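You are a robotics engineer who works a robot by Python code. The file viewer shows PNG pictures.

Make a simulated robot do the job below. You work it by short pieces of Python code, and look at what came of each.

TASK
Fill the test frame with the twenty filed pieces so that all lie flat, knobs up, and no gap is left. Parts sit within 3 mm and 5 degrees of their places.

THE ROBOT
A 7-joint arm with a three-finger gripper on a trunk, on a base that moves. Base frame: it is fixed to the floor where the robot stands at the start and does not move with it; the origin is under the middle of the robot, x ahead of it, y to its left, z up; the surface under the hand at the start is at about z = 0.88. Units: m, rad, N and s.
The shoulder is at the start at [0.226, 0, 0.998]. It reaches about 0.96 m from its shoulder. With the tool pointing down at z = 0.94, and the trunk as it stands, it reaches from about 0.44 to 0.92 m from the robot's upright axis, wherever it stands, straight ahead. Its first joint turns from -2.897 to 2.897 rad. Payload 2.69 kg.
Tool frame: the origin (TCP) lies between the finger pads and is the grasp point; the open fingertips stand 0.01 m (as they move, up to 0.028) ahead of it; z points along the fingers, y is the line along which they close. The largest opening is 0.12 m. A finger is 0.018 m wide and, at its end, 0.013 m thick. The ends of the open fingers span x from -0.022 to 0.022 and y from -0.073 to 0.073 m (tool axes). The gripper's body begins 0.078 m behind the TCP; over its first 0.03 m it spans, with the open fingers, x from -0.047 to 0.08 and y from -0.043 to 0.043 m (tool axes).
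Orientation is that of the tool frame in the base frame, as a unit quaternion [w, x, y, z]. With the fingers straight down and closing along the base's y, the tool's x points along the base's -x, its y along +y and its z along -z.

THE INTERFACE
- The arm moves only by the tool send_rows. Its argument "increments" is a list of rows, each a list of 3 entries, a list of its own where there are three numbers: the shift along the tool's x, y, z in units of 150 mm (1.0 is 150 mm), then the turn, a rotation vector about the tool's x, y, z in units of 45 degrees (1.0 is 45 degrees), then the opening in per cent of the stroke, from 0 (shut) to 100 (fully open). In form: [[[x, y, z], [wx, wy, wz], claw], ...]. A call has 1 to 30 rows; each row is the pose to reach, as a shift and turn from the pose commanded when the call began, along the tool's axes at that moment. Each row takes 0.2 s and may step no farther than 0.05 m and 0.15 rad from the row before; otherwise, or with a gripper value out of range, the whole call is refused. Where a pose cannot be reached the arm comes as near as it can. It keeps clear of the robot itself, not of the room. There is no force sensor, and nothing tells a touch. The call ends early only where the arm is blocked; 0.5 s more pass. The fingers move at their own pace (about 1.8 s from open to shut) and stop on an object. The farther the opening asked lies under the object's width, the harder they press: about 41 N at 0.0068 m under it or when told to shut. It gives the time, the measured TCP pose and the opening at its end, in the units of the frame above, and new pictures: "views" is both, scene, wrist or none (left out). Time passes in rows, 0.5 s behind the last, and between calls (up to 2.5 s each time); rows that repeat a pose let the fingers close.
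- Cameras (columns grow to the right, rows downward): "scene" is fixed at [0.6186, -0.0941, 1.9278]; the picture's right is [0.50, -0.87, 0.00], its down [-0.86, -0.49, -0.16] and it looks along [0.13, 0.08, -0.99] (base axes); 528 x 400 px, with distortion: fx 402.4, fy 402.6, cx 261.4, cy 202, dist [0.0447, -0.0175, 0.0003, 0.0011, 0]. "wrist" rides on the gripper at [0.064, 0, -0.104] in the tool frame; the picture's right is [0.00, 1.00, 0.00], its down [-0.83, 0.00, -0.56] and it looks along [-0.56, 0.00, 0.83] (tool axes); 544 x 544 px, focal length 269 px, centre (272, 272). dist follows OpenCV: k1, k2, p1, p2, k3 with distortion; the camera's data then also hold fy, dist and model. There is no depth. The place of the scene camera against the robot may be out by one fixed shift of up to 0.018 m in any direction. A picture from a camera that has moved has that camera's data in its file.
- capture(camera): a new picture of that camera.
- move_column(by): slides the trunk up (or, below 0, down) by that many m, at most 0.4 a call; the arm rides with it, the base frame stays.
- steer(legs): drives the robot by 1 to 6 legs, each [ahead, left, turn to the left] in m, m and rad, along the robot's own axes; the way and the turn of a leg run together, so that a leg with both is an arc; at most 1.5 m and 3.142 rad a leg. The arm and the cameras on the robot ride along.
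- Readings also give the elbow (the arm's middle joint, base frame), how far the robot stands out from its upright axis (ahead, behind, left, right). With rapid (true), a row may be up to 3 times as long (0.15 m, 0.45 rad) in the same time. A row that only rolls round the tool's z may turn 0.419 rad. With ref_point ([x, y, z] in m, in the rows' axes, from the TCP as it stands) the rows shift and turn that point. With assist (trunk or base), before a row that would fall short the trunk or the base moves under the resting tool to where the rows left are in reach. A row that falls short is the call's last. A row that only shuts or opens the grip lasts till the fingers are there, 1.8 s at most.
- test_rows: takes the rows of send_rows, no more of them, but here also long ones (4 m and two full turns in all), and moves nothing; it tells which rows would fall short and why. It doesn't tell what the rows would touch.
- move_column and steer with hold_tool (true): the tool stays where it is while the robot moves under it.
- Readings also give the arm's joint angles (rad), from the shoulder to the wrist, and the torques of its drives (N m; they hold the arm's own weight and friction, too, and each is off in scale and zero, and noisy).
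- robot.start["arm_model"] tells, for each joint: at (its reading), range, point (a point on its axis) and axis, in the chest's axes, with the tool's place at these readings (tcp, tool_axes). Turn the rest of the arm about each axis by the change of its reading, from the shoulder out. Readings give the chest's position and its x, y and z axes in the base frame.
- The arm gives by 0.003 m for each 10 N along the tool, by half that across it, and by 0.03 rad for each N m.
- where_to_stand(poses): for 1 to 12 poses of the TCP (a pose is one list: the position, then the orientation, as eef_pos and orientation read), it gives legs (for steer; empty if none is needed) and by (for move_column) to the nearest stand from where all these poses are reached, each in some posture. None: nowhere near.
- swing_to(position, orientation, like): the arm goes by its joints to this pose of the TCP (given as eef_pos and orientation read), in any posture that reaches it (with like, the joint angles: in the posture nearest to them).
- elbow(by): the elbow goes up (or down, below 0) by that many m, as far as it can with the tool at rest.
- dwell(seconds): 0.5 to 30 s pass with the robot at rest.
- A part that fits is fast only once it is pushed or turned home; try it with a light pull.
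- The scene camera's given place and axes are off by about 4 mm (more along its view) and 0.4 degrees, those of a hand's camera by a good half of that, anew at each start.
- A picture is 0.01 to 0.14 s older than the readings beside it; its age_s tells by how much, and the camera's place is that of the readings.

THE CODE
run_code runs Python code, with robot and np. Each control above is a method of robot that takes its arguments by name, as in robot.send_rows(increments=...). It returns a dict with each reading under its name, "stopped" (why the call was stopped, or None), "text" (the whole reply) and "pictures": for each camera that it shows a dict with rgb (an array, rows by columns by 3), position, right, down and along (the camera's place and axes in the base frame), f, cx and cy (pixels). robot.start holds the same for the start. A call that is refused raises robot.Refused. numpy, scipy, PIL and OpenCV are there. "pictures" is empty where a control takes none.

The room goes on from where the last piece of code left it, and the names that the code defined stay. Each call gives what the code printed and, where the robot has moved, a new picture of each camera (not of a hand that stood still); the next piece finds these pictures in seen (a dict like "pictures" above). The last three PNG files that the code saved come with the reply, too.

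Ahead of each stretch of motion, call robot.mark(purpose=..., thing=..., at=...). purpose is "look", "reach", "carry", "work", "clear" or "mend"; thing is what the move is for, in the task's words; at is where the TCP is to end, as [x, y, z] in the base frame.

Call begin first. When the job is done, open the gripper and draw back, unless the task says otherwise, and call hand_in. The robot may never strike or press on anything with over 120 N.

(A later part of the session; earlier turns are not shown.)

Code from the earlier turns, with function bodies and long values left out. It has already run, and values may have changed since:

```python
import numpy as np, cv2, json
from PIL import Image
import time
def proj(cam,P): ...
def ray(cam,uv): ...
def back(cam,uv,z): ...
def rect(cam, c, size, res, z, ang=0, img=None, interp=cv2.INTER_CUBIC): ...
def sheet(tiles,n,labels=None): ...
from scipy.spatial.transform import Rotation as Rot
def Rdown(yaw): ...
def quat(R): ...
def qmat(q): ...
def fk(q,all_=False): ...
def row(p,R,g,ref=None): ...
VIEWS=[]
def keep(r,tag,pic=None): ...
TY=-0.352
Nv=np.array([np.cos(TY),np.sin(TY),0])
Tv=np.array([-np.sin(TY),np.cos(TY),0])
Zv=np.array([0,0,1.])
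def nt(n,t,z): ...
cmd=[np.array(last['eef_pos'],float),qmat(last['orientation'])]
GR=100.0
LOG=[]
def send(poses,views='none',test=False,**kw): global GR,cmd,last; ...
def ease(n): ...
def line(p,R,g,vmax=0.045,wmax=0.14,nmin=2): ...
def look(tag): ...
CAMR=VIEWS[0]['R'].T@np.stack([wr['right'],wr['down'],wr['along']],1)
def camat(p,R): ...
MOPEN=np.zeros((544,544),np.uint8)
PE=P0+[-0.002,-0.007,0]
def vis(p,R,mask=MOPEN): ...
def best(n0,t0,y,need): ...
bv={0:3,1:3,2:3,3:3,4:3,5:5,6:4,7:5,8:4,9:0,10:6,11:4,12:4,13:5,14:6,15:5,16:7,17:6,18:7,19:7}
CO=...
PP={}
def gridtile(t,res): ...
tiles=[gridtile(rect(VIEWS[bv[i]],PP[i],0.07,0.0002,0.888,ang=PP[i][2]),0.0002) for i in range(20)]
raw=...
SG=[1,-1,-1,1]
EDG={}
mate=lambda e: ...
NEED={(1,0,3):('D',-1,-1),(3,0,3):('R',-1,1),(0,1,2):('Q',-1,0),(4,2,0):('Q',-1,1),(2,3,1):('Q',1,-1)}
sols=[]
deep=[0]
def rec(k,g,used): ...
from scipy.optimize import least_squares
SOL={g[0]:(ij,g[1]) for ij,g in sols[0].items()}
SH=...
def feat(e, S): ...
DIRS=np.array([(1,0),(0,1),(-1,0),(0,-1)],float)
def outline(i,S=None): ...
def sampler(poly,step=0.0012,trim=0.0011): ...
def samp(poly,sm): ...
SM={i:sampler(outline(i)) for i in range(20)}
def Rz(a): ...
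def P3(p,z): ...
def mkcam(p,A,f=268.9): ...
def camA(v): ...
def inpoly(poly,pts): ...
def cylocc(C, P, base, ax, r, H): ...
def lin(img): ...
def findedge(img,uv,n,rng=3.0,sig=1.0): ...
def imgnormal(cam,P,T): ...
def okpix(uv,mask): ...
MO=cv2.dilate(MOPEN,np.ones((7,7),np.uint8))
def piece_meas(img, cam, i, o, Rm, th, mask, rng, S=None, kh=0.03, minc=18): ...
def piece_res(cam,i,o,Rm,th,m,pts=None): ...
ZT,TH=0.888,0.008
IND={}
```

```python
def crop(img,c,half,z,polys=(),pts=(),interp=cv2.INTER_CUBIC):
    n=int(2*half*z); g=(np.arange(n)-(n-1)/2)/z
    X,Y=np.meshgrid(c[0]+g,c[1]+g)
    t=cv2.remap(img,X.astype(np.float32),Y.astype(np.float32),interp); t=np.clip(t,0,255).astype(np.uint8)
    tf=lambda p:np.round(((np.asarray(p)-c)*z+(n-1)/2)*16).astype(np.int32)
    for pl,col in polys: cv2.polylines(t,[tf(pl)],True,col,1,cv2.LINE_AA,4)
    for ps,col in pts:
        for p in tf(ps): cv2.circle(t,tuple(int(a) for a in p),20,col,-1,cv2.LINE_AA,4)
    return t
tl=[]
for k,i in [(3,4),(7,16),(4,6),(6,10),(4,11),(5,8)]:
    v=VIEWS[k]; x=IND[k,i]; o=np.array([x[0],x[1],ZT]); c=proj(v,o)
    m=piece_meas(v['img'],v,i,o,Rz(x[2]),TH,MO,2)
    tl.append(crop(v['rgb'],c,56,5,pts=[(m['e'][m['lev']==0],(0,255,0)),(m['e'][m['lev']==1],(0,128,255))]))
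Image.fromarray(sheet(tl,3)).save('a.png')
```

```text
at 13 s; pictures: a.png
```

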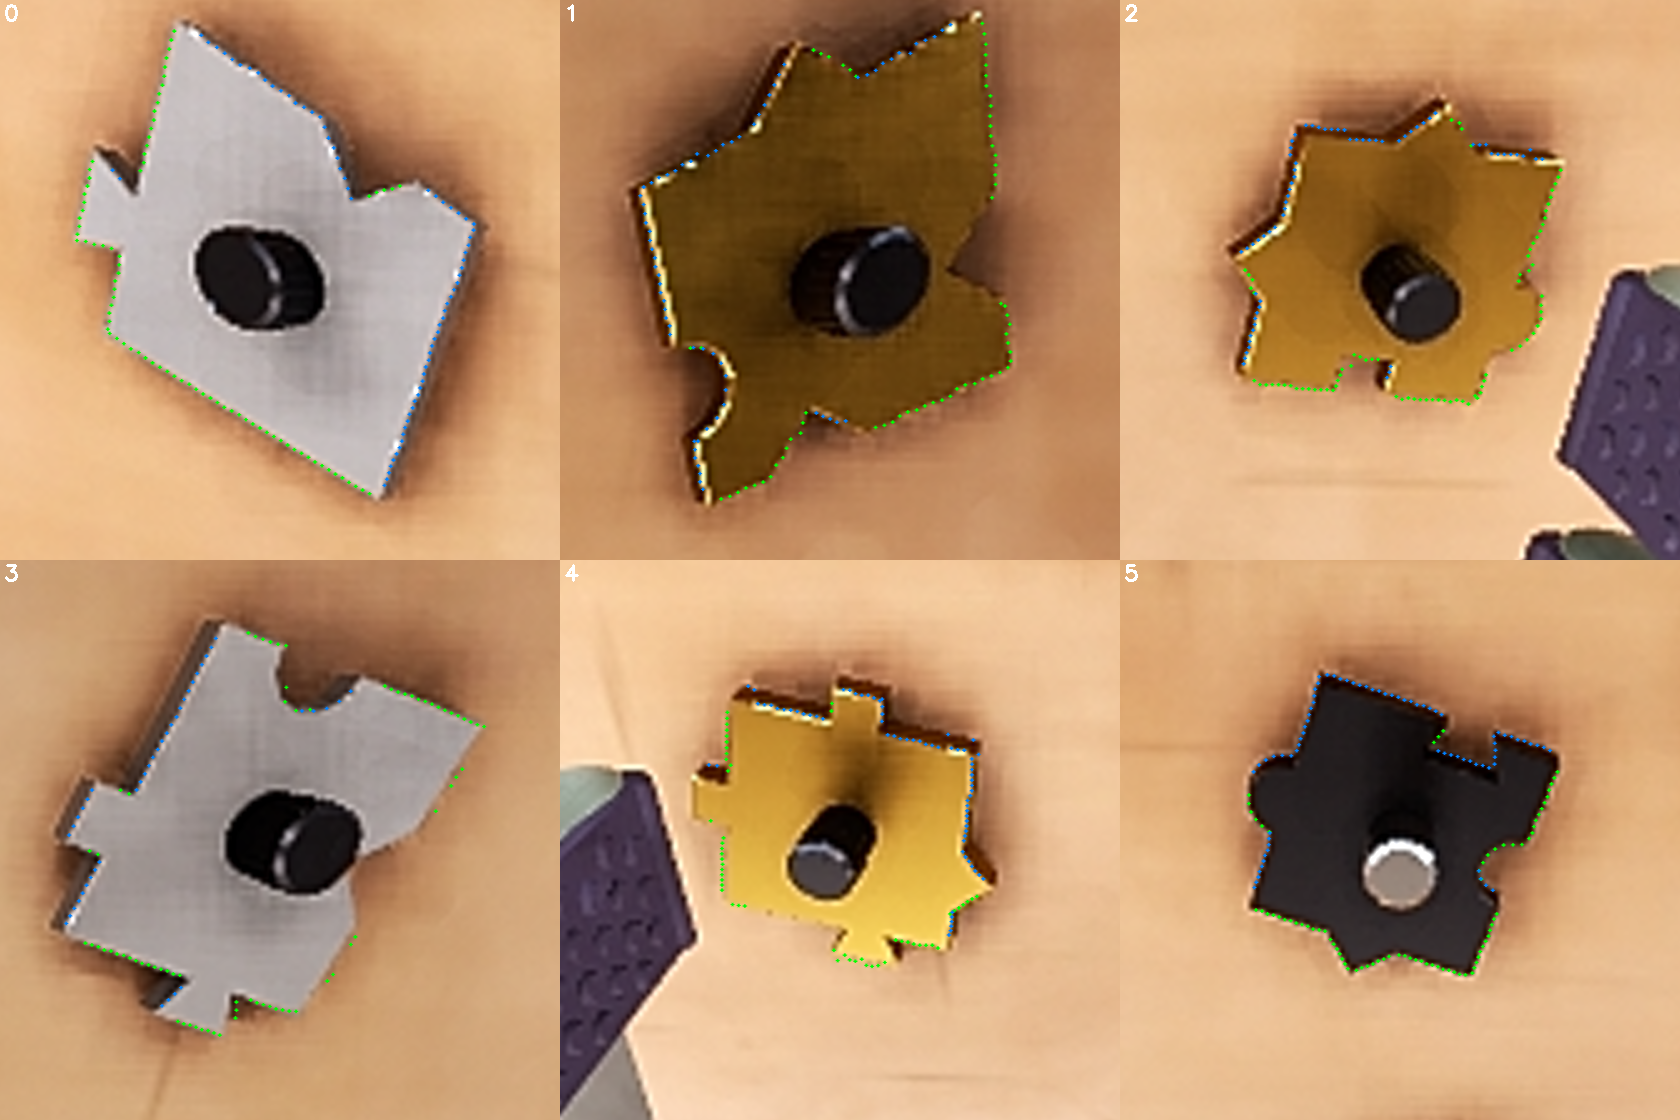

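```python
MAT={i:'brass' for i in (0,5,6,7,9,11,16,19)}; MAT.update({i:'grey' for i in (3,4,10,18)}); MAT.update({i:'black' for i in (1,2,8,12,13,14,15,17)})
def findedge(img,uv,n,rng=3.0,pol=None,sig=1.0):
    # pol: per point 0 any colour step, +1 brighter outward, -1 darker outward
    d=np.arange(-rng-1,rng+1.01,0.25); t=np.stack([-n[:,1],n[:,0]],1); prof=0
    for o in (-0.8,0,0.8):
        X=uv[:,None,:]+n[:,None,:]*d[None,:,None]+t[:,None,:]*o
        prof=prof+cv2.remap(img,X[...,0].astype(np.float32),X[...,1].astype(np.float32),cv2.INTER_CUBIC)/3
    D=prof[:,4:]-prof[:,:-4]; g=np.linalg.norm(D,axis=2); dd=d[2:-2]
    if pol is not None:
        sg=np.maximum((D@np.array([.6,.65,.45]))*pol[:,None],0); g=np.where(pol[:,None]==0,g,sg)
    w=g*np.exp(-dd**2/(2*(rng*sig)**2))
    pk=np.zeros_like(g,bool); pk[:,1:-1]=(g[:,1:-1]>=g[:,:-2])&(g[:,1:-1]>=g[:,2:])
    k=np.clip(np.argmax(w*pk,1),1,len(dd)-2); ii=np.arange(len(k))
    a,b,c=g[ii,k-1],g[ii,k],g[ii,k+1]
    return dd[k]+0.25*np.clip(0.5*(a-c)/np.minimum(a-2*b+c,-1e-6),-1,1),b*pk[ii,k]
def piece_meas(img,cam,i,o,Rm,th,mask,rng,S=None,kh=0.03,minc=14,occ=None):
    poly=outline(i,S); p,t=samp(poly,SM[i]); T=P3(t,0)@Rm.T; Nn=P3(np.stack([t[:,1],-t[:,0]],1),0)@Rm.T
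    Pt=o+P3(p,0)@Rm.T; C=cam['position']; face=((C-Pt)*Nn).sum(1)>0
    if ((Pt-C)@cam['along']).min()<0.02: return None
    lev=face&(MAT[i]=='black')
    P=Pt-lev[:,None]*th*Rm[:,2]
    uv,n=imgnormal(cam,P,T)
    top=proj(cam,o+P3(poly,0)@Rm.T); bot=proj(cam,o+P3(poly,-th)@Rm.T); mid=proj(cam,o+P3(poly,-th/2)@Rm.T)
    outn=proj(cam,P+Nn*1e-4)-uv; n*=np.sign((outn*n).sum(1))[:,None]
    ok=okpix(uv,mask)&~cylocc(C,P,o,Rm[:,2],0.0095,kh)
    if occ is not None: ok&=~occ(P)
    wall=inpoly(bot,uv+n*1.0)|inpoly(mid,uv+n*1.0)
    ok&=~inpoly(top,uv+n*1.2)
    if MAT[i]=='black': ok&=~wall; pol=np.ones(len(uv))
    else: pol=np.where(wall,-1.,0.)
    if ok.sum()<8: return None
    ids=np.where(ok)[0]; off,g=findedge(img,uv[ids],n[ids],rng,pol[ids])
    k=g>minc; ids=ids[k]
    return dict(ids=ids,lev=lev[ids].astype(float),e=uv[ids]+n[ids]*off[k][:,None],n=n[ids],g=g[k],wall=wall[ids])
def coarse(img,cam,i,x,z,mask,R_=0.008,A_=0.06):
    # best overlap of the outline with colour edges, by search
    gi=cv2.GaussianBlur(img,(0,0),0.8); gx=cv2.Sobel(gi,cv2.CV_32F,1,0); gy=cv2.Sobel(gi,cv2.CV_32F,0,1)
    p,t=samp(outline(i),SM[i]); bs=(-1,x)
    dx=np.arange(-R_,R_+1e-9,0.0006); D=np.stack(np.meshgrid(dx,dx),-1).reshape(-1,2)
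    for a in np.arange(-A_,A_+1e-9,0.03):
        Rm=Rz(x[2]+a); P=np.array([x[0],x[1],z])+P3(p,0)@Rm.T; Nn=P3(np.stack([t[:,1],-t[:,0]],1),0)@Rm.T
        if MAT[i]=='black': P=P-(((cam['position']-P)*Nn).sum(1)>0)[:,None]*TH*Zv
        uv,n=imgnormal(cam,P,P3(t,0)@Rm.T); ok=okpix(uv,mask)
        U=proj(cam,P[ok][None]+P3(D,0)[:,None]).astype(np.float32)
        G=np.linalg.norm(cv2.remap(gx,U[...,0],U[...,1],cv2.INTER_LINEAR)*n[ok][:,:1]+cv2.remap(gy,U[...,0],U[...,1],cv2.INTER_LINEAR)*n[ok][:,1:],axis=2)
        sc_=np.sqrt(G).mean(1); k=sc_.argmax()
        if sc_[k]>bs[0]: bs=(sc_[k],np.array([x[0]+D[k,0],x[1]+D[k,1],x[2]+a]))
    return bs[1]
def fit_table(v,i,x,z,mask,cam=None,S=None,do_coarse=True):
    cam=cam or v; pts=samp(outline(i,S),SM[i])[0]
    m=piece_meas(v['img'],cam,i,np.array([x[0],x[1],z]),Rz(x[2]),TH,mask,3,S,minc=-1)
    if m is None or len(m['ids'])<50: return None
    if do_coarse: x=coarse(v['img'],cam,i,x,z,mask)
    for rng in (2.5,2,1.5):
        m=piece_meas(v['img'],cam,i,np.array([x[0],x[1],z]),Rz(x[2]),TH,mask,rng,S)
        if m is None or len(m['ids'])<40: return None
        f=least_squares(lambda x:piece_res(cam,i,np.array([x[0],x[1],z]),Rz(x[2]),TH,m,pts),x,loss='soft_l1',f_scale=0.4,x_scale=[1e-3,1e-3,.03]); x=f.x
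    return x,m,np.median(abs(f.fun))*1.48
IND={}
for k,v in enumerate(VIEWS):
    for i in range(20):
        if np.linalg.norm(PP[i][:2]-v['position'][:2])>0.3: continue
        o=fit_table(v,i,PP[i].copy(),ZT,MO)
        if o: IND[k,i]=o; print(k,i,MAT[i],len(o[1]['ids']),'d',np.round((o[0]-PP[i])*1e3,1),'rel',np.round(o[0][:2]-v['position'][:2],3),'rms',round(o[2],2))
```

```text
0 9 brass 132 d [ -0.3   0.4 -15.8] rel [0.195 0.018] rms 0.25
0 10 grey 136 d [-3.9 -0.  10.5] rel [ 0.272 -0.115] rms 0.24
0 16 brass 83 d [-1.1  1.8  7.3] rel [ 0.109 -0.126] rms 0.26
0 18 grey 71 d [-1.2  2.2  1. ] rel [ 0.112 -0.246] rms 0.15
1 2 black 114 d [-4.  -0.6 -0.6] rel [ 0.274 -0.108] rms 0.39
1 5 brass 61 d [-2.8  2.   0.6] rel [ 0.154 -0.137] rms 0.18
1 7 brass 98 d [-2.7  2.9  2.9] rel [ 0.135 -0.223] rms 0.34
1 9 brass 81 d [  3.8   2.  -24.3] rel [-0.045 -0.04 ] rms 0.21
1 10 grey 111 d [ 0.2  1.6 10.1] rel [ 0.032 -0.173] rms 0.27
3 0 brass 152 d [ 0.2  0.5 13.2] rel [0.083 0.108] rms 0.5
3 1 black 133 d [ 1.1 -0.3  0.1] rel [0.147 0.009] rms 0.11
3 2 black 152 d [-0.3 -0.  -1.2] rel [ 0.017 -0.004] rms 0.33
3 3 grey 151 d [ 0.3 -0.4  0.7] rel [ 0.085 -0.117] rms 0.22
3 4 grey 164 d [-0.3 -0.2 -4.1] rel [-0.017 -0.11 ] rms 0.26
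3 6 brass 71 d [ 1.4  2.9 15. ] rel [-0.013 -0.241] rms 0.32
4 3 grey 49 d [-0.8 -3.1  3.9] rel [0.21  0.183] rms 0.29
4 4 grey 107 d [-0.9 -3.1 -6.9] rel [0.108 0.189] rms 0.28
4 6 brass 159 d [ 0.6 -0.3 16.4] rel [0.112 0.058] rms 0.51
4 7 brass 53 d [ 0.5 -0.8  2.5] rel [0.002 0.179] rms 0.28
4 8 black 146 d [-0.1  0.6  6.1] rel [0.01  0.084] rms 0.31
4 11 brass 153 d [ 0.2 -0.3 -2.4] rel [ 0.087 -0.129] rms 0.3
4 12 black 165 d [ 0.2 -0.5 -0.2] rel [ 0.01  -0.057] rms 0.19
4 13 black 69 d [  0.6  -1.  -11.3] rel [-0.053  0.007] rms 0.24
4 15 black 54 d [ -0.4  -1.4 -11. ] rel [-0.094 -0.07 ] rms 0.18
5 4 grey 77 d [-1.7 -2.3 -7.7] rel [0.192 0.074] rms 0.19
5 5 brass 145 d [-0.6 -0.2  1.8] rel [0.106 0.15 ] rms 0.42
5 6 brass 138 d [ 0.   1.  13.2] rel [ 0.196 -0.057] rms 0.33
5 7 brass 160 d [-0.1 -0.1  2.8] rel [0.086 0.064] rms 0.48
5 8 black 157 d [-0.2  1.2  6.8] rel [ 0.094 -0.032] rms 0.17
5 10 grey 74 d [ 2.1 -0.8 13.3] rel [-0.017  0.114] rms 0.22
5 11 brass 115 d [-0.3  1.6 -0.9] rel [ 0.171 -0.243] rms 0.3
5 12 black 69 d [0.2 0.4 4. ] rel [ 0.094 -0.172] rms 0.22
5 13 black 153 d [ 0.4 -0.3 -6.2] rel [ 0.032 -0.108] rms 0.21
5 14 black 104 d [ 1.8 -0.9 -3.4] rel [-0.06  -0.048] rms 0.17
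5 15 black 133 d [-0.4 -0.8 -8.7] rel [-0.01  -0.186] rms 0.28
5 17 black 64 d [ 1.7 -1.3  0.2] rel [-0.091 -0.154] rms 0.2
6 4 grey 80 d [-4.  -1.5 -0.8] rel [0.283 0.071] rms 0.13
6 6 brass 140 d [-2.2  1.6 21.3] rel [ 0.288 -0.059] rms 0.24
6 7 brass 110 d [-2.4  0.3  4. ] rel [0.178 0.061] rms 0.21
6 8 black 129 d [-1.9  1.6  3.1] rel [ 0.187 -0.035] rms 0.17
6 10 grey 149 d [ 0.1 -0.2 11.5] rel [0.076 0.111] rms 0.34
6 12 black 129 d [-1.6  0.8  1.3] rel [ 0.187 -0.175] rms 0.4
6 13 black 135 d [-1.2  0.1 -4.7] rel [ 0.124 -0.111] rms 0.29
6 14 black 167 d [ 0.  -0.3 -3.9] rel [ 0.032 -0.051] rms 0.2
6 17 black 132 d [-0.1 -0.7  0.1] rel [ 0.001 -0.157] rms 0.2
7 13 black 121 d [ -4.5  -0.8 -27.5] rel [ 0.25  -0.115] rms 0.53
7 14 black 133 d [-2.3 -1.4 -8.6] rel [ 0.159 -0.055] rms 0.25
7 15 black 125 d [-5.1 -0.8 -7.3] rel [ 0.209 -0.192] rms 0.34
7 16 brass 139 d [ 0.1 -0.2  5.1] rel [0.039 0.095] rms 0.55
7 17 black 113 d [-2.3 -1.3  4.2] rel [ 0.129 -0.161] rms 0.29
7 18 grey 161 d [-0.1  0.   1.8] rel [ 0.042 -0.025] rms 0.24
7 19 brass 158 d [ -0.1   0.3 -16.4] rel [-0.042 -0.104] rms 0.37
at 13 s; pictures: none, as the robot has not moved
```

```python
SH.update(p=47.8,fc=0.3)
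def frame_outline(S=None):
    S=S or SH; p=S['p']; H=[2.5*p+S['fc'],2*p+S['fc']]; out=[]
    for k in range(4):
        n=DIRS[k]; t=DIRS[(k+1)%4]; hn,ht=H[k%2],H[(k+1)%2]
        out.append((hn*n-ht*t)[None])
        L=[]
        for (i,j,sd),e in NEED.items():
            if sd==k:
                c=np.array([(i-2)*p,(j-1.5)*p])@t
                f=feat((e[0],-e[1],e[2]),S)
                L.append((c,(c+f[:,:1])*t+(hn-f[:,1:])*n))
        out+= [x[1] for x in sorted(L,key=lambda x:x[0])]
    return np.vstack(out)*1e-3
SMF=sampler(frame_outline(),step=0.002)
def frame_meas(img,cam,F,mask,rng,S=None,occ=None,minc=25):
    poly=frame_outline(S); p,t=samp(poly,SMF); Rm=Rz(F[2]); o=np.array([F[0],F[1],F[3]])
    P=o+P3(p,0)@Rm.T; T=P3(t,0)@Rm.T; Nn=P3(np.stack([-t[:,1],t[:,0]],1),0)@Rm.T
    front=((P-cam['position'])@cam['along'])>0.02
    with np.errstate(all='ignore'):
        uv,n=imgnormal(cam,P,T); n*=np.sign(((proj(cam,P+Nn*1e-4)-uv)*n).sum(1))[:,None]
    ok=front&okpix(uv,mask)
    if occ is not None: ok&=~occ(P)
    if ok.sum()<8: return None
    ids=np.where(ok)[0]; off,g=findedge(img,uv[ids],n[ids],rng,-np.ones(len(ids)),sig=2)
    k=g>minc; ids=ids[k]
    return dict(ids=ids,e=uv[ids]+n[ids]*off[k][:,None],n=n[ids],g=g[k])
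def frame_res(cam,F,m,pts=None):
    p=(samp(frame_outline(),SMF)[0] if pts is None else pts)[m['ids']]
    P=np.array([F[0],F[1],F[3]])+P3(p,0)@Rz(F[2]).T
    return ((proj(cam,P)-m['e'])*m['n']).sum(1)
fc=nt(0.715,0.54,0)+(-Tv)*(651.5-639.5)*0.00025+Nv*(559.5-528)*0.00025
FR=np.array([fc[0],fc[1],TY-np.pi/2-0.009,0.895])
FM={}
for k in (0,1,2):
    v=VIEWS[k]; F=FR.copy()
    for rng in (6,4,2):
        m=frame_meas(v['img'],v,F,MO,rng)
        f=least_squares(lambda x:frame_res(v,np.r_[x,FR[3]],m),F[:3],loss='soft_l1',f_scale=0.4,x_scale=[1e-3,1e-3,.01]); F[:3]=f.x
    FM[k]=m; print(k,len(m['ids']),np.round((F-FR)*1e3,1),np.median(abs(f.fun))*1.48)
# bundle adjustment
class Par:
    def __init__(s_): s_.ix={}; s_.x0=[]; s_.sig=[]; s_.sc=[]
    def add(s_,k,x0,sig,sc):
        x0=np.atleast_1d(x0); n=len(s_.x0); s_.ix[k]=slice(n,n+len(x0)); s_.x0+=list(x0); s_.sig+=list(np.broadcast_to(sig,x0.shape)); s_.sc+=list(np.broadcast_to(sc,x0.shape))
def gn(par,blocks,x=None,it=6,c=0.4,sg=0.8,verbose=True):
    x0=np.array(par.x0,float); x=x0.copy() if x is None else x.copy(); sig=np.array(par.sig); sc_=np.array(par.sc); N=len(x)
    for _ in range(it):
        H=np.diag((sc_/sig)**2); b=(x-x0)*sc_/sig**2; allr=[]
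        for keys,fn in blocks:
            idx=np.concatenate([np.arange(N)[par.ix[k]] for k in keys]); r0=fn(x); J=np.empty((len(r0),len(idx)))
            for a,j in enumerate(idx):
                y=x.copy(); y[j]+=sc_[j]*1e-3; J[:,a]=(fn(y)-r0)*1e3
            w=1/(1+(r0/c)**2)/sg**2
            H[np.ix_(idx,idx)]+=J.T@(J*w[:,None]); b[idx]+=J.T@(w*r0); allr.append(r0)
        d=-np.linalg.solve(H,b); x+=d*sc_
    if verbose: print('rms',np.median(abs(np.concatenate(allr)))*1.48,'step',abs(d).max())
    return x,np.sqrt(np.diag(np.linalg.inv(H)))*sc_
def vcam(v,he,dv,f=268.9):
    A=camA(v) if 'A' not in v else v['A']; Rt=A@CAMR.T
    return mkcam(v['position']+Rt@he[:3]+dv[:3],Rot.from_rotvec(dv[3:]).as_matrix()@A@Rot.from_rotvec(he[3:]).as_matrix(),f)
for v in VIEWS: v['A']=camA(v)
SK=list(SH.keys())
def build():
    par=Par(); par.add('he',np.zeros(6),[.002]*3+[.004]*3,1e-3); par.add('f',268.9,0.5,1)
    par.add('z',[0.888,0.008],[.01,.002],1e-3); par.add('F',FR,1,1e-3)
    for k in SK: par.add(k,SH[k],1.0,1.)
    par.add('hm',[0,0],0.5,1.)
    for k in range(len(VIEWS)): par.add(('v',k),np.zeros(6),[.0006]*3+[.0012]*3,1e-3)
    for i in range(20): par.add(('p',i),PP[i],1,[1e-3,1e-3,1e-2])
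    return par
par=build(); G=lambda x,k:x[par.ix[k]]
def getS(x,i=None):
    S={k:G(x,k)[0] for k in SK}
    if i is not None and MAT[i]!='black': S['h']+=G(x,'hm')[0 if MAT[i]=='brass' else 1]
    return S
def camx(x,k): return vcam(VIEWS[k],G(x,'he'),G(x,('v',k)),G(x,'f')[0])
def pblock(k,i,m):
    ks=['h','off','hm']+[s_ for s_ in SK if any(e[0]==s_[0] and s_[-1]==('1' if e[1]>0 else '0') for e in EDG[i])]
    def fn(x):
        q=G(x,('p',i)); z=G(x,'z')
        return piece_res(camx(x,k),i,np.array([q[0],q[1],z[0]]),Rz(q[2]),z[1],m,samp(outline(i,getS(x,i)),SM[i])[0])
    return (['he','f','z',('v',k),('p',i)]+ks,fn)
def fblock(k,m):
    return (['he','f','F',('v',k),'p','fc','off'],lambda x:frame_res(camx(x,k),G(x,'F'),m,samp(frame_outline(getS(x)),SMF)[0]))
t0=time.time()
blocks=[pblock(k,i,o[1]) for (k,i),o in IND.items()]+[fblock(k,m) for k,m in FM.items()]
x,sd=gn(par,blocks,it=6,c=1.0)
blocks=[]
for (k,i) in IND:
    q=G(x,('p',i)); z=G(x,'z'); m=piece_meas(VIEWS[k]['img'],camx(x,k),i,np.array([q[0],q[1],z[0]]),Rz(q[2]),z[1],MO,1.5,getS(x,i))
    if m: blocks.append(pblock(k,i,m))
for k in FM: blocks.append(fblock(k,frame_meas(VIEWS[k]['img'],camx(x,k),G(x,'F'),MO,2,getS(x))))
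x,sd=gn(par,blocks,x,it=6)
np.set_printoptions(suppress=True,linewidth=200)
for k in ['he','z','F']+[('v',k) for k in range(len(VIEWS))]: print(k,np.round(G(x,k)*1e3,2),np.round(G(sd,k)*1e3,2))
print({k:(np.round(G(x,k),2).tolist(),round(G(sd,k)[0],2)) for k in SK+['f','hm']}, time.time()-t0)
```

```text
0 93 [-3.2 -3.2  0.3  0. ] 0.10882555491744
1 280 [-0.3 -2.1  1.2  0. ] 0.505525099035875
2 429 [0.7 0.1 0.2 0. ] 0.2644720117192999
rms 0.1787452898359151 step 0.0010301733683663722
rms 0.17790721160732056 step 0.0023698119722601494
he [-1.69 -0.59 -0.12 -3.65 -0.22 -1.59] [1.34 1.27 1.96 0.88 0.81 0.98]
z [885.23   6.75] [2.   0.12]
F [  866.01   253.37 -1929.8    893.09] [1.41 1.38 1.22 2.01]
('v', 0) [0.27 0.56 0.03 0.19 0.38 0.19] [0.43 0.44 0.34 0.87 0.91 0.79]
('v', 1) [-0.05  0.11  0.71  1.23  0.55  0.2 ] [0.4  0.4  0.29 0.85 0.87 0.67]
('v', 2) [-0.76  0.23 -0.91  0.11  0.61  0.43] [0.46 0.48 0.34 0.96 0.97 0.84]
('v', 3) [-0.01 -0.46 -0.24 -0.58  0.23  0.87] [0.43 0.4  0.32 0.94 1.04 0.88]
('v', 4) [ 0.23 -0.28  0.03 -0.81 -0.17  0.11] [0.39 0.39 0.29 0.85 0.92 0.64]
('v', 5) [-0.51  0.03  0.01 -0.76  0.1  -1.01] [0.32 0.31 0.25 0.72 0.79 0.57]
('v', 6) [ 0.23 -0.71 -0.29  0.15 -0.55 -1.11] [0.31 0.34 0.27 0.8  0.74 0.6 ]
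('v', 7) [ 0.6   0.52  0.66 -0.02 -0.99  0.43] [0.38 0.39 0.3  0.9  0.91 0.77]
{'h': ([23.79], np.float64(0.04)), 'off': ([6.01], np.float64(0.04)), 'Qw1': ([4.76], np.float64(0.08)), 'Qd1': ([7.05], np.float64(0.1)), 'Qw0': ([5.16], np.float64(0.07)), 'Qd0': ([7.02], np.float64(0.07)), 'Vw1': ([7.47], np.float64(0.16)), 'Vd1': ([7.36], np.float64(0.15)), 'Vw0': ([7.56], np.float64(0.16)), 'Vd0': ([7.55], np.float64(0.17)), 'Da1': ([4.12], np.float64(0.19)), 'Db1': ([7.13], np.float64(0.18)), 'Dd1': ([6.99], np.float64(0.08)), 'Da0': ([4.9], np.float64(0.18)), 'Db0': ([7.87], np.float64(0.19)), 'Dd0': ([7.01], np.float64(0.07)), 'Rr1': ([6.75], np.float64(0.15)), 'Re1': ([0.03], np.float64(0.2)), 'Rr0': ([7.08], np.float64(0.15)), 'Re0': ([-0.31], np.float64(0.22)), 'p': ([48.05], np.float64(0.15)), 'fc': ([0.05], np.float64(0.27)), 'f': ([269.43], np.float64(0.37)), 'hm': ([0.13, 0.0], np.float64(0.03))} 7.02583122253418
at 13 s; pictures: none, as the robot has not moved
```

```python
XB=x.copy(); SH=getS(x); HE=G(x,'he').copy(); FOC=G(x,'f')[0]; ZT,TH=G(x,'z'); FR=G(x,'F').copy()
for i in range(20): PP[i]=G(x,('p',i)).copy()
a=np.linspace(0,2*np.pi,60,endpoint=False); circ=np.stack([np.cos(a),np.sin(a),0*a],1)
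def knobfit(v,cam,i,h0=0.026,r0=0.007):
    q=PP[i]; hr=np.array([h0,r0])
    for rng in (4,2):
        P=np.array([q[0],q[1],ZT+hr[0]])+circ*hr[1]; T=np.stack([-circ[:,1],circ[:,0],0*a],1)
        uv,n=imgnormal(cam,P,T); n*=np.sign(((uv-uv.mean(0))*n).sum(1))[:,None]
        off,g=findedge(v['img'],uv,n,rng,-np.ones(len(uv)),sig=2); e=uv+n*off[:,None]
        f=least_squares(lambda y:((proj(cam,np.array([q[0],q[1],ZT+y[0]])+circ*y[1])-e)*n).sum(1),hr,loss='soft_l1',f_scale=.4,x_scale=1e-3); hr=f.x
    return hr
for k,i in [(5,8),(5,13),(6,13),(6,8),(7,14),(7,17),(3,2),(4,8)]: print(k,i,np.round(knobfit(VIEWS[k],camx(x,k),i)*1e3,2))
tl=[]
for k,i in [(3,4),(7,16),(5,5),(6,10),(6,17),(5,8)]:
    cam=camx(x,k); q=PP[i]; o=np.array([q[0],q[1],ZT]); pl=o+P3(outline(i),0)@Rz(q[2]).T
    tl.append(crop(VIEWS[k]['rgb'],proj(cam,o),56,5,polys=[(proj(cam,pl),(0,255,0)),(proj(cam,pl-TH*Zv),(0,128,255)),(proj(cam,o+circ*.007),(255,0,0)),(proj(cam,o+circ*.007+.026*Zv),(255,0,0))]))
Image.fromarray(sheet(tl,3)).save('a.png')
def cell(i):
    (a_,b_),r_=SOL[i]; c=Rz(FR[2])@np.array([(a_-2)*.048,(b_-1.5)*.048,0])
    return np.array([FR[0]+c[0],FR[1]+c[1],FR[2]+r_*np.pi/2])
wrap=lambda a:(a+np.pi)%(2*np.pi)-np.pi
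for i in range(20): print(i,SOL[i],MAT[i],np.round(PP[i],4),np.round(cell(i),3),'turn',round(np.degrees(wrap(cell(i)[2]-PP[i][2]))))
```

```text
5 8 [17.08  6.68]
5 13 [20.18  7.38]
6 13 [25.17  6.96]
6 8 [26.    5.98]
7 14 [26.58  7.08]
7 17 [23.86  5.51]
3 2 [16.84  6.68]
4 8 [23.31  7.96]
0 ((4, 1), 3) brass [1.0994 0.1269 0.1282] [0.81  0.172 2.783] turn 152
1 ((3, 3), 3) black [ 1.1642  0.0274 -0.8503] [0.917 0.183 2.783] turn -152
2 ((2, 0), 1) black [ 1.0327  0.0135 -1.0321] [ 0.799  0.279 -0.359] turn 39
3 ((2, 3), 1) grey [ 1.1023 -0.0999 -1.0889] [ 0.933  0.228 -0.359] turn 42
4 ((0, 3), 1) grey [ 0.9984 -0.0935 -0.7092] [ 0.967  0.318 -0.359] turn 20
5 ((0, 1), 0) brass [ 0.9115 -0.0166 -0.2719] [ 0.877  0.352 -1.93 ] turn -95
6 ((2, 2), 3) brass [ 1.0036 -0.2255 -0.443 ] [0.888 0.245 2.783] turn -175
7 ((3, 1), 3) brass [ 0.892  -0.1037 -0.417 ] [0.827 0.217 2.783] turn -177
8 ((1, 0), 1) black [ 0.8996 -0.2003 -0.6712] [ 0.815  0.324 -0.359] turn 18
9 ((1, 1), 3) brass [ 0.709   0.082  -0.8786] [0.86  0.307 2.783] turn -150
10 ((3, 0), 1) grey [ 0.7877 -0.0532 -0.6354] [ 0.782  0.234 -0.359] turn 16
11 ((2, 1), 2) brass [ 0.9781 -0.4151 -0.598 ] [0.844 0.262 1.212] turn 104
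12 ((4, 2), 2) black [ 0.9    -0.3419 -0.6546] [0.855 0.155 1.212] turn 107
13 ((0, 0), 2) black [ 0.8366 -0.2772 -0.5289] [0.832 0.369 1.212] turn 100
14 ((0, 2), 3) black [ 0.7442 -0.2164 -1.0358] [0.922 0.335 2.783] turn -141
15 ((4, 0), 2) black [ 0.7948 -0.3556 -0.2729] [0.765 0.189 1.212] turn 85
16 ((3, 2), 3) brass [ 0.6218 -0.064   0.093 ] [0.872 0.2   2.783] turn 154
17 ((4, 3), 2) black [ 0.7129 -0.3235 -0.5283] [0.9   0.138 1.212] turn 100
18 ((1, 2), 3) grey [ 0.625  -0.1859 -1.0396] [0.905 0.29  2.783] turn -141
19 ((1, 3), 1) brass [ 0.5405 -0.266  -0.2204] [ 0.95   0.273 -0.359] turn -8
at 13 s; pictures: a.png
```

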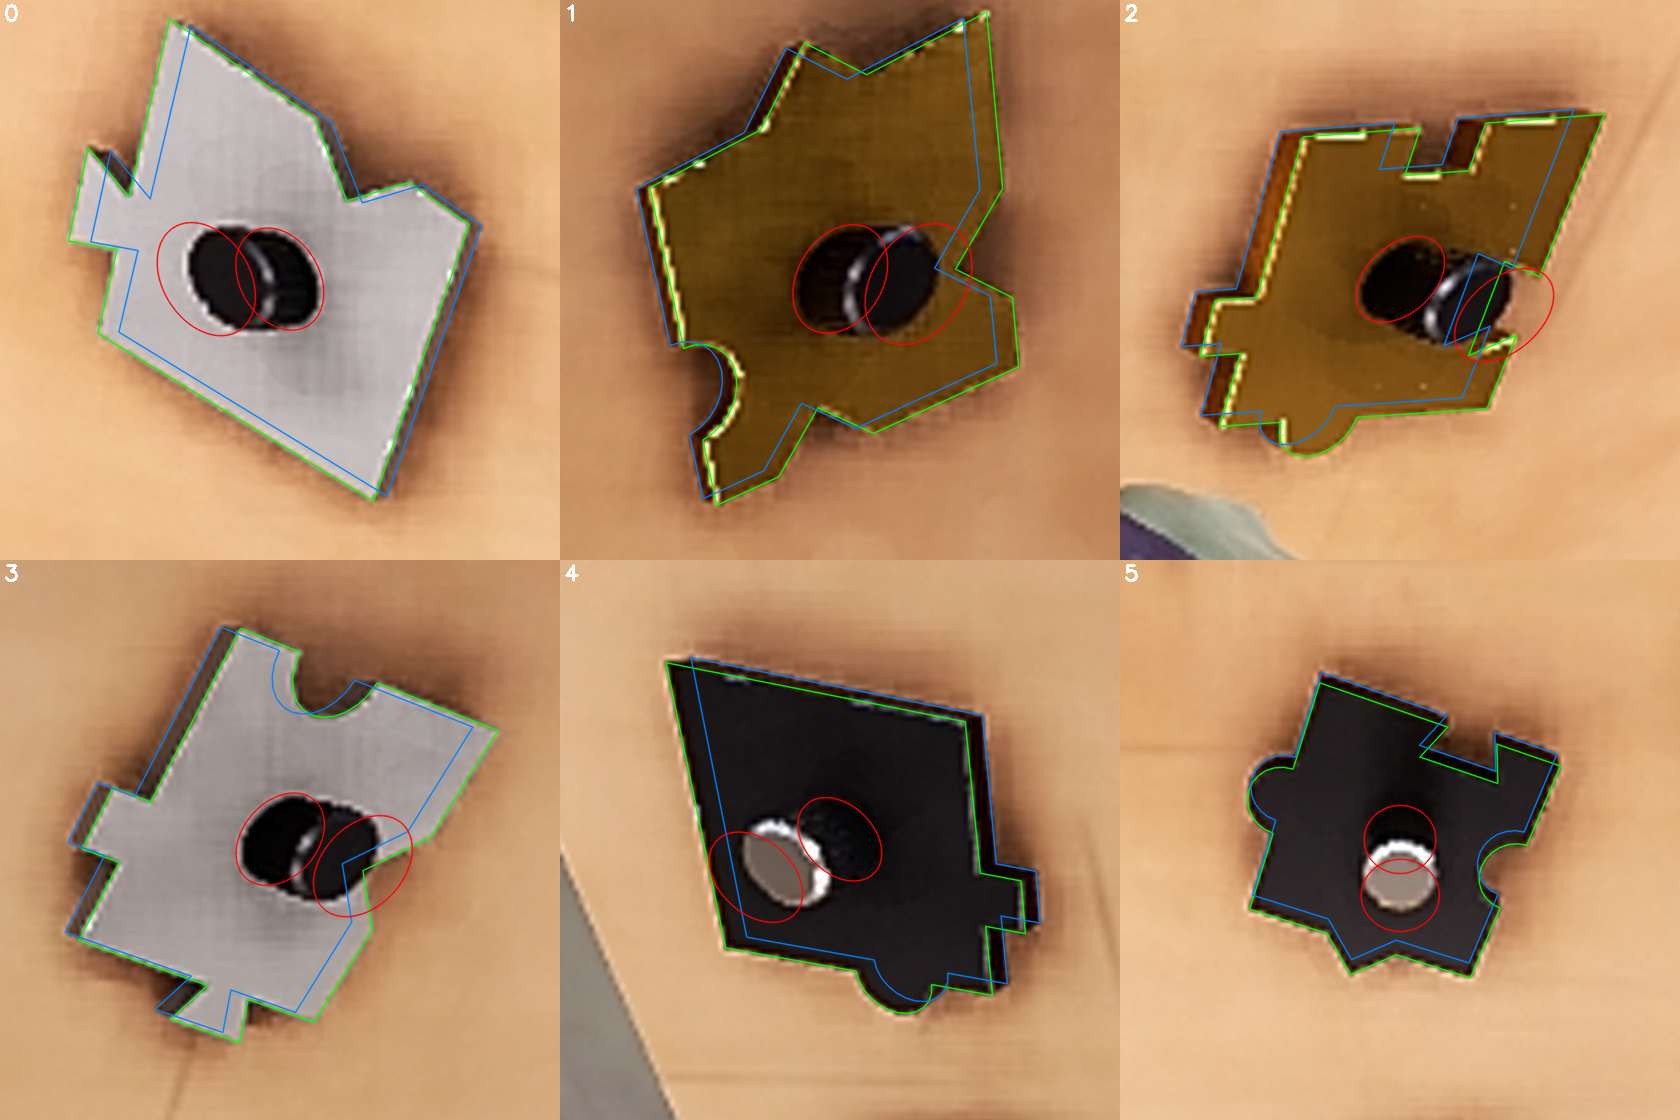

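```python
def fitD(L):
    c=np.mean([l[0] for l in L],0)
    def f(y): return np.concatenate([np.r_[(y[:3]+np.cross(y[3:],l[0]-c)-l[2])/0.0008,(y[3:]-l[3])/0.003] for l in L])
    o=least_squares(f,np.zeros(6),x_scale=1e-3); return c,o.x,o.fun.reshape(-1,6)*([.8]*3+[3]*3)
c_,y_,res=fitD(LOG); print(np.round(y_*1e3,1)); print(np.round(res,1))
def rebase(c_,y_):
    global cmd
    Rd=Rot.from_rotvec(y_[3:]).as_matrix()
    cmd=[c_+y_[:3]+Rd@(cmd[0]-c_),Rd@cmd[1]]
rebase(c_,y_); LOG0=LOG; LOG=[]
def yawof(R): return np.arctan2(-R[1,0],-R[0,0])
YAW=yawof(cmd[1])
def arch(p1,R1,dyaw,g1,zt,up=0.0,down=0.0,vmax=0.225,wmax=0.70,acc=0.35,dec=0.25,gspan=(0.15,0.85)):
    # straight up by 'up', round over to height zt, across, round down, straight down by 'down'
    p0,R0=cmd; p1=np.asarray(p1,float); d=p1[:2]-p0[:2]; L=np.linalg.norm(d); e=np.r_[d/L,0]; r_=min(0.08,L*0.45)
    A=p0+up*Zv; B=np.r_[p0[:2],zt]; Cc=np.r_[p1[:2],zt]; D=p1+down*Zv
    u=np.linspace(0,1,80)[:,None]
    seg=lambda a,b:a+(b-a)*u
    bez=lambda a,b,c:(1-u)**2*a+2*u*(1-u)*b+u*u*c
    if zt>A[2]: P=[seg(p0,A),bez(A,B,B+e*r_),seg(B+e*r_,Cc-e*r_)]
    else: P=[bez(p0,(p0+Cc-e*r_)/2*[1,1,0]+[0,0,zt],Cc-e*r_)]
    P=np.vstack(P+[bez(Cc-e*r_,Cc,D),seg(D,p1)])
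    P=P[np.r_[True,np.linalg.norm(np.diff(P,axis=0),axis=1)>1e-7]]
    fr=np.clip(((P-p0)@e)/L,0,1); ds=np.linalg.norm(np.diff(P,axis=0),axis=1)
    Rrest=Rot.from_matrix(R1@(Rz(dyaw)@R0).T).as_rotvec()
    dw=np.abs(np.diff(fr))*(abs(dyaw)+np.linalg.norm(Rrest))
    vl=np.minimum(vmax,wmax*ds/np.maximum(dw,1e-9)); v=np.r_[0,np.minimum(vl[:-1],vl[1:]),0]
    for k in range(len(ds)): v[k+1]=min(v[k+1],np.sqrt(v[k]**2+2*acc*ds[k]))
    for k in range(len(ds)-1,-1,-1): v[k]=min(v[k],np.sqrt(v[k+1]**2+2*dec*ds[k]))
    T=np.r_[0,np.cumsum(2*ds/(v[1:]+v[:-1]))]; n=int(np.ceil(T[-1]/0.2)); out=[]
    for t in np.arange(1,n+1)/n*T[-1]:
        f=np.interp(t,T,fr); p=np.array([np.interp(t,T,P[:,k]) for k in range(3)])
        gg=np.clip((t/T[-1]-gspan[0])/(gspan[1]-gspan[0]),0,1)
        out.append((p,Rot.from_rotvec(Rrest*f).as_matrix()@Rz(dyaw*f)@R0,GR+(g1-GR)*gg))
    return out
GOPEN=25.0
i=13; p=np.array([PP[i][0],PP[i][1],0.945])
path=arch(p,Rdown(YAW),0,GOPEN,0.975,gspan=(0,0.5)); print(len(path),send(path,test=True))
robot.mark(purpose='reach',thing='filed piece for the near left corner',at=[p[0],p[1],0.917])
r=send(path,views='wrist'); v=keep(r,'hover13 in call'); v2=look('hover13')
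for w in (v,v2): print(np.round(w['position'],4),np.round(w['R'].T@(w['position']-w['eef'])*1e3,1),w['age_s'])
print(np.abs(v['rgb'].astype(float)-v2['rgb']).mean())
Image.fromarray(v2['rgb']).resize((1088,1088),Image.BICUBIC).save('a.png')
```

```text
[-0.4  0.5  0.8 -5.4 -3.1  1.5]
[[-0.9 -0.2 -0.7  1.2 -0.2 -2.7]
 [-1.7  1.4  1.7 -1.3 -1.4  3.7]
 [ 0.9 -0.8 -0.4 -1.1 -1.8 -2.7]
 [ 0.7 -0.1 -0.8  1.6  1.8 -4.7]
 [-1.2 -0.  -0.9 -0.4  2.1 -4.7]
 [ 2.2 -0.3  1.2 -0.4  2.1 -4.7]]
10 every row is in reach
t 15.4 pos [0.8369, -0.2768, 0.9433] err mm [ 0.3  0.4 -1.7] mrad [ 3.6 -2.7 -5.5] grip 0.0305 q [-0.147, 1.843, 1.342, 1.7, 1.269, 1.756, 1.887] elb z 1.1029 chest [0.3699, 0.0578, 0.9981]
[ 0.7772 -0.2544  1.0468] [  63.6    0.6 -103.6] 0.05
[ 0.7772 -0.2544  1.0468] [  63.6    0.6 -103.6] 0.05
13.15905691320646
at 15 s; pictures: scene, wrist, a.png
```

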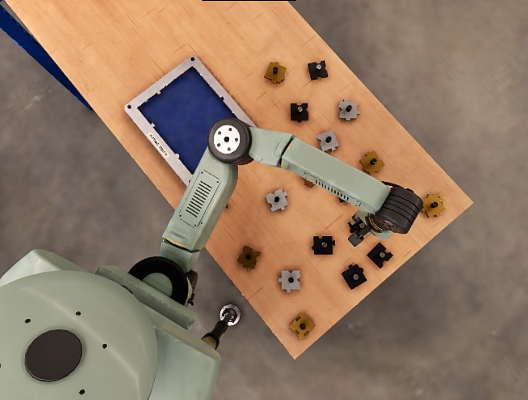

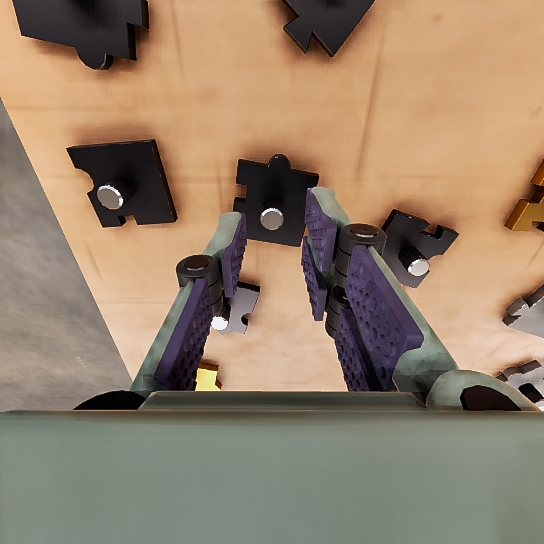

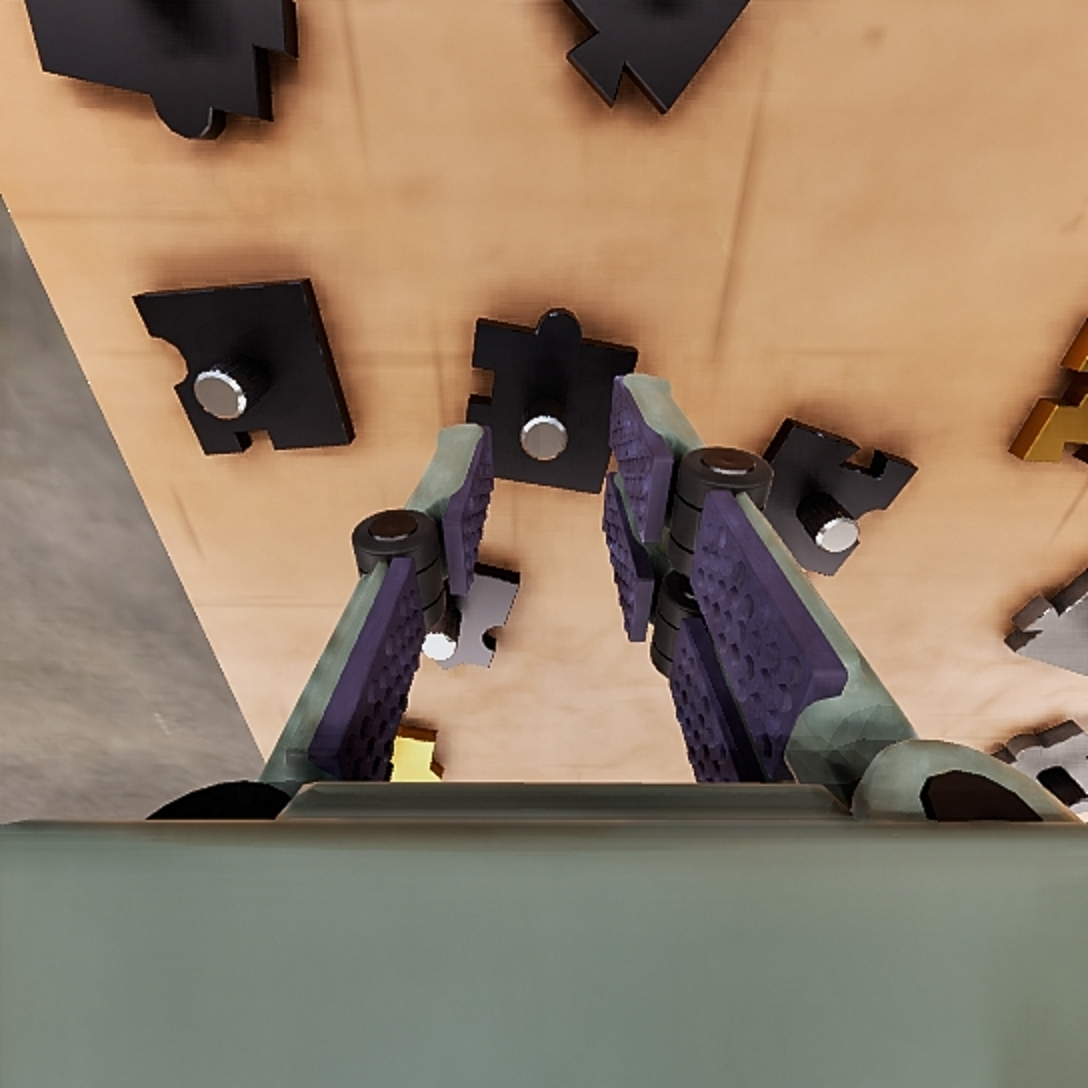

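```python
print(v['rgb'].mean((0,1)),v2['rgb'].mean((0,1)),seen['wrist']['rgb'].mean((0,1)))
VIEWS.pop(8)
HEp=np.mean([w['R'].T@(w['position']-w['eef']) for w in VIEWS],0)
HER=Rot.from_matrix([w['R'].T@camA(w) for w in VIEWS]).mean().as_matrix(); print(HEp)
def prep(w):
    # tool pose: mean of the tool reading and of the camera's given place
    if 'tp' in w: return w
    w['img']=lin(w['rgb']); w['A']=camA(w)
    w['tR']=Rot.from_matrix([w['R'],w['A']@HER.T]).mean().as_matrix()
    w['tp']=(w['eef']+w['position']-w['tR']@HEp)/2
    return w
for w in VIEWS: prep(w)
def tpose(w,dv): return w['tp']+dv[:3],Rot.from_rotvec(dv[3:]).as_matrix()@w['tR']
def tcam(tp,tR,he=None,f=None):
    he=HE if he is None else he
    return mkcam(tp+tR@(HEp+he[:3]),tR@HER@Rot.from_rotvec(he[3:]).as_matrix(),FOC if f is None else f)
def vcam(w,he,dv,f=None): return tcam(*tpose(w,dv),he,f)
M25=np.zeros((544,544),np.uint8)
cv2.fillPoly(M25,[np.array([(0,405),(70,400),(100,388),(128,388),(178,285),(175,262),(200,251),(219,211),(247,211),(248,250),(236,298),(224,312),(198,388)]+[(345,388),(334,340),(324,322),(313,322),(301,262),(305,188),(336,186),(351,222),(384,228),(386,256),(456,368),(495,378),(530,405),(544,405),(544,544),(0,544)])],1)
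M25=cv2.dilate(M25,np.ones((7,7),np.uint8))
def scoreimg(w):
    if 'gx' not in w:
        gi=cv2.GaussianBlur(w['img'],(0,0),0.9); w['gx']=cv2.Sobel(gi,cv2.CV_32F,1,0); w['gy']=cv2.Sobel(gi,cv2.CV_32F,0,1)
    return w['gx'],w['gy']
def shift_search(w,cam,P,T,mask,R_=0.004,st=0.0004):
    gx,gy=scoreimg(w); k=((P-cam['position'])@cam['along'])>0.03; P,T=P[k],T[k]
    uv,n=imgnormal(cam,P,T); ok=okpix(uv,mask)
    dx=np.arange(-R_,R_+1e-9,st); D=P3(np.stack(np.meshgrid(dx,dx),-1).reshape(-1,2),0)
    U=proj(cam,P[ok][None]+D[:,None]).astype(np.float32)
    G_=np.linalg.norm(cv2.remap(gx,U[...,0],U[...,1],cv2.INTER_LINEAR)*n[ok][:,:1]+cv2.remap(gy,U[...,0],U[...,1],cv2.INTER_LINEAR)*n[ok][:,1:],axis=2)
    return D[np.sqrt(G_).mean(1).argmax()]
PTS={i:samp(outline(i),SM[i]) for i in range(20)}
def ppts(i,o,Rm,C):
    p,t=PTS[i]; P=o+P3(p,0)@Rm.T; Nn=P3(np.stack([t[:,1],-t[:,0]],1),0)@Rm.T
    if MAT[i]=='black': P=P-(((C-P)*Nn).sum(1)>0)[:,None]*TH*Rm[:,2]
    return P,P3(t,0)@Rm.T
ONTAB=set(range(20)); KH=0.0195
def loc_table(w,mask,target):
    prep(w); cam=vcam(w,HE,np.zeros(6))
    ids=[i for i in ONTAB if np.linalg.norm(PP[i][:2]-cam['position'][:2])<0.2]
    po=lambda q:(np.array([q[0],q[1],ZT]),Rz(q[2]))
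    L=[ppts(i,*po(PP[i]),cam['position']) for i in ids]
    d=shift_search(w,cam,np.vstack([l[0] for l in L]),np.vstack([l[1] for l in L]),mask)
    par=Par(); par.add('v',np.zeros(6),[.0015,.0015,.0007]+[.0012]*3,1e-3)
    for i in ids: par.add(i,PP[i],[.0004,.0004,.006],[1e-3,1e-3,1e-2])
    x=np.array(par.x0); x[:3]=-d; g=lambda x,k:x[par.ix[k]]
    for rng in (3,2,1.5):
        cam=vcam(w,HE,g(x,'v')); bl=[]; used=[]
        for i in ids:
            m=piece_meas(w['img'],cam,i,*po(g(x,i)),TH,mask,rng,kh=KH)
            if m and len(m['ids'])>15:
                used.append((i,len(m['ids']))); bl.append((['v',i],lambda x,i=i,m=m:piece_res(vcam(w,HE,g(x,'v')),i,*po(g(x,i)),TH,m,PTS[i][0])))
        x,sd=gn(par,bl,x,it=3,verbose=rng==1.5)
    w['dv']=g(x,'v').copy(); w['mask']=mask; w['tab']=[u[0] for u in used]
    print('used',used,'dv',np.round(g(x,'v')*1e3,2),'target shift',np.round((g(x,target)-PP[target])*1e3,2))
    return tpose(w,g(x,'v')),g(x,target).copy()
(tp,tR),q=loc_table(v2,M25,13)
print('tool-cmd',np.round((tp-cmd[0])*1e3,2),np.round(Rot.from_matrix(tR@cmd[1].T).as_rotvec()*1e3,1),'knob in tool',np.round(tR.T@(np.array([q[0],q[1],ZT])-tp)*1e3,2))
cam=tcam(tp,tR); o=np.array([q[0],q[1],ZT])
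box=lambda x0,x1,y,z0,z1:proj(cam,tp+np.array([(x0,y,z0),(x1,y,z0),(x1,y,z1),(x0,y,z1)])@tR.T)
pl=[(proj(cam,o+P3(outline(13),0)@Rz(q[2]).T),(0,255,0)),(proj(cam,o+circ*.0067+.018*Zv),(255,0,0)),(box(-.009,.009,-.01525,-.01,.028),(0,255,255)),(box(.004,.022,.01525,-.01,.028),(0,255,255)),(box(-.022,-.004,.01525,-.01,.028),(0,255,255))]
Image.fromarray(crop(v2['rgb'],np.array([275,235]),100,6,polys=pl)).save('a.png')
```

```text
[159.53886989 138.18061675 114.87346588] [144.46654682 124.9702064  103.6875642 ] [150.38978698 130.16135245 108.08179133]
[ 0.06289141  0.00022239 -0.10296198]
rms 0.12176528443435507 step 0.004991598249270153
used [(7, 39), (8, 78), (12, 57), (13, 96), (14, 52), (15, 148), (17, 58)] dv [ 0.46 -0.73 -0.09  0.03 -0.11  0.51] target shift [-0.1  -0.05 -0.32]
tool-cmd [ 0.47  0.08 -1.49] [ 3.5 -2.3 -3.2] knob in tool [ 0.54 -0.56 58.27]
at 15 s; pictures: a.png
```

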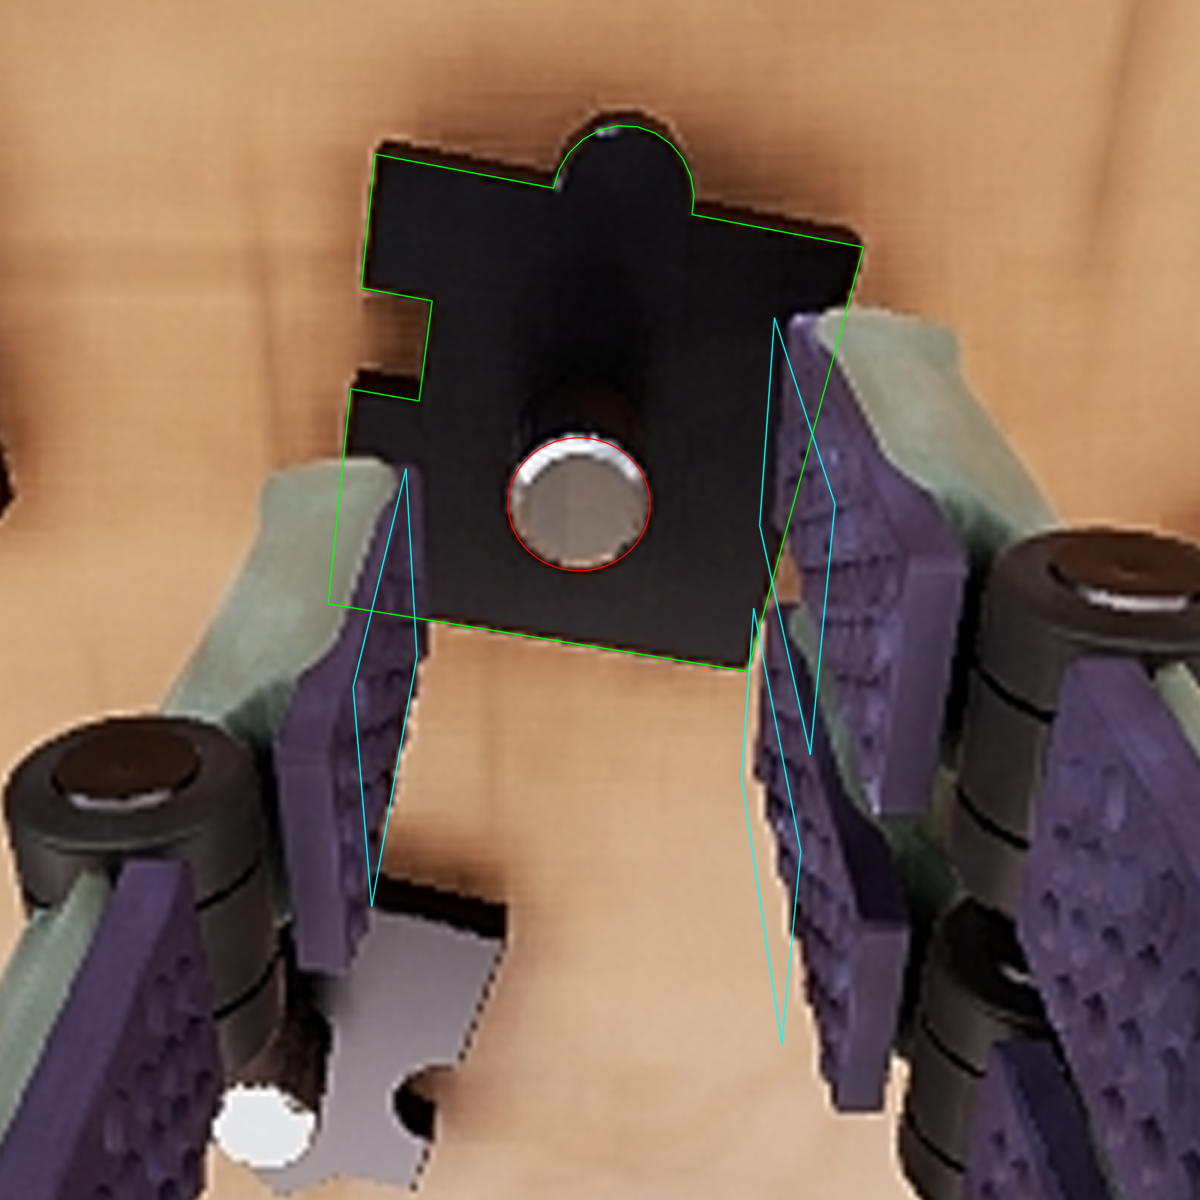

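```python
GC=np.array([0.0,0.0013,0.0315])
def down_to(p,R,g,fr):
    p0,R0=cmd; w=Rot.from_matrix(R@R0.T).as_rotvec(); out=[]
    for u in fr:
        a=min(1,u*2.5); out.append((np.r_[p0[:2]+(p-p0)[:2]*a,p0[2]+(p-p0)[2]*u],Rot.from_rotvec(w*a).as_matrix()@R0,g))
    return out
pg=cmd[0]+(np.array([q[0],q[1],ZT])-(tp+tR@GC)); print(pg)
path=down_to(pg,cmd[1],GOPEN,[0.25,0.7,0.95,1.0])+[(pg,cmd[1],0.0)]
r=send(path,views='wrist'); v=prep(keep(r,'grasp13'))
Image.fromarray(crop(v['rgb'],np.array([275,235]),100,6)).save('a.png')
```

```text
[ 0.8355225  -0.27870221  0.91821755]
t 17.4 pos [0.8353, -0.2797, 0.9171] err mm [-0.2 -1.  -1.1] mrad [ 3.6 -2.7 -5.5] grip 0.012 q [-0.145, 1.81, 1.381, 1.728, 1.304, 1.719, 1.873] elb z 1.0894 chest [0.3699, 0.0578, 0.9981]
at 17 s; pictures: scene, wrist, a.png
```

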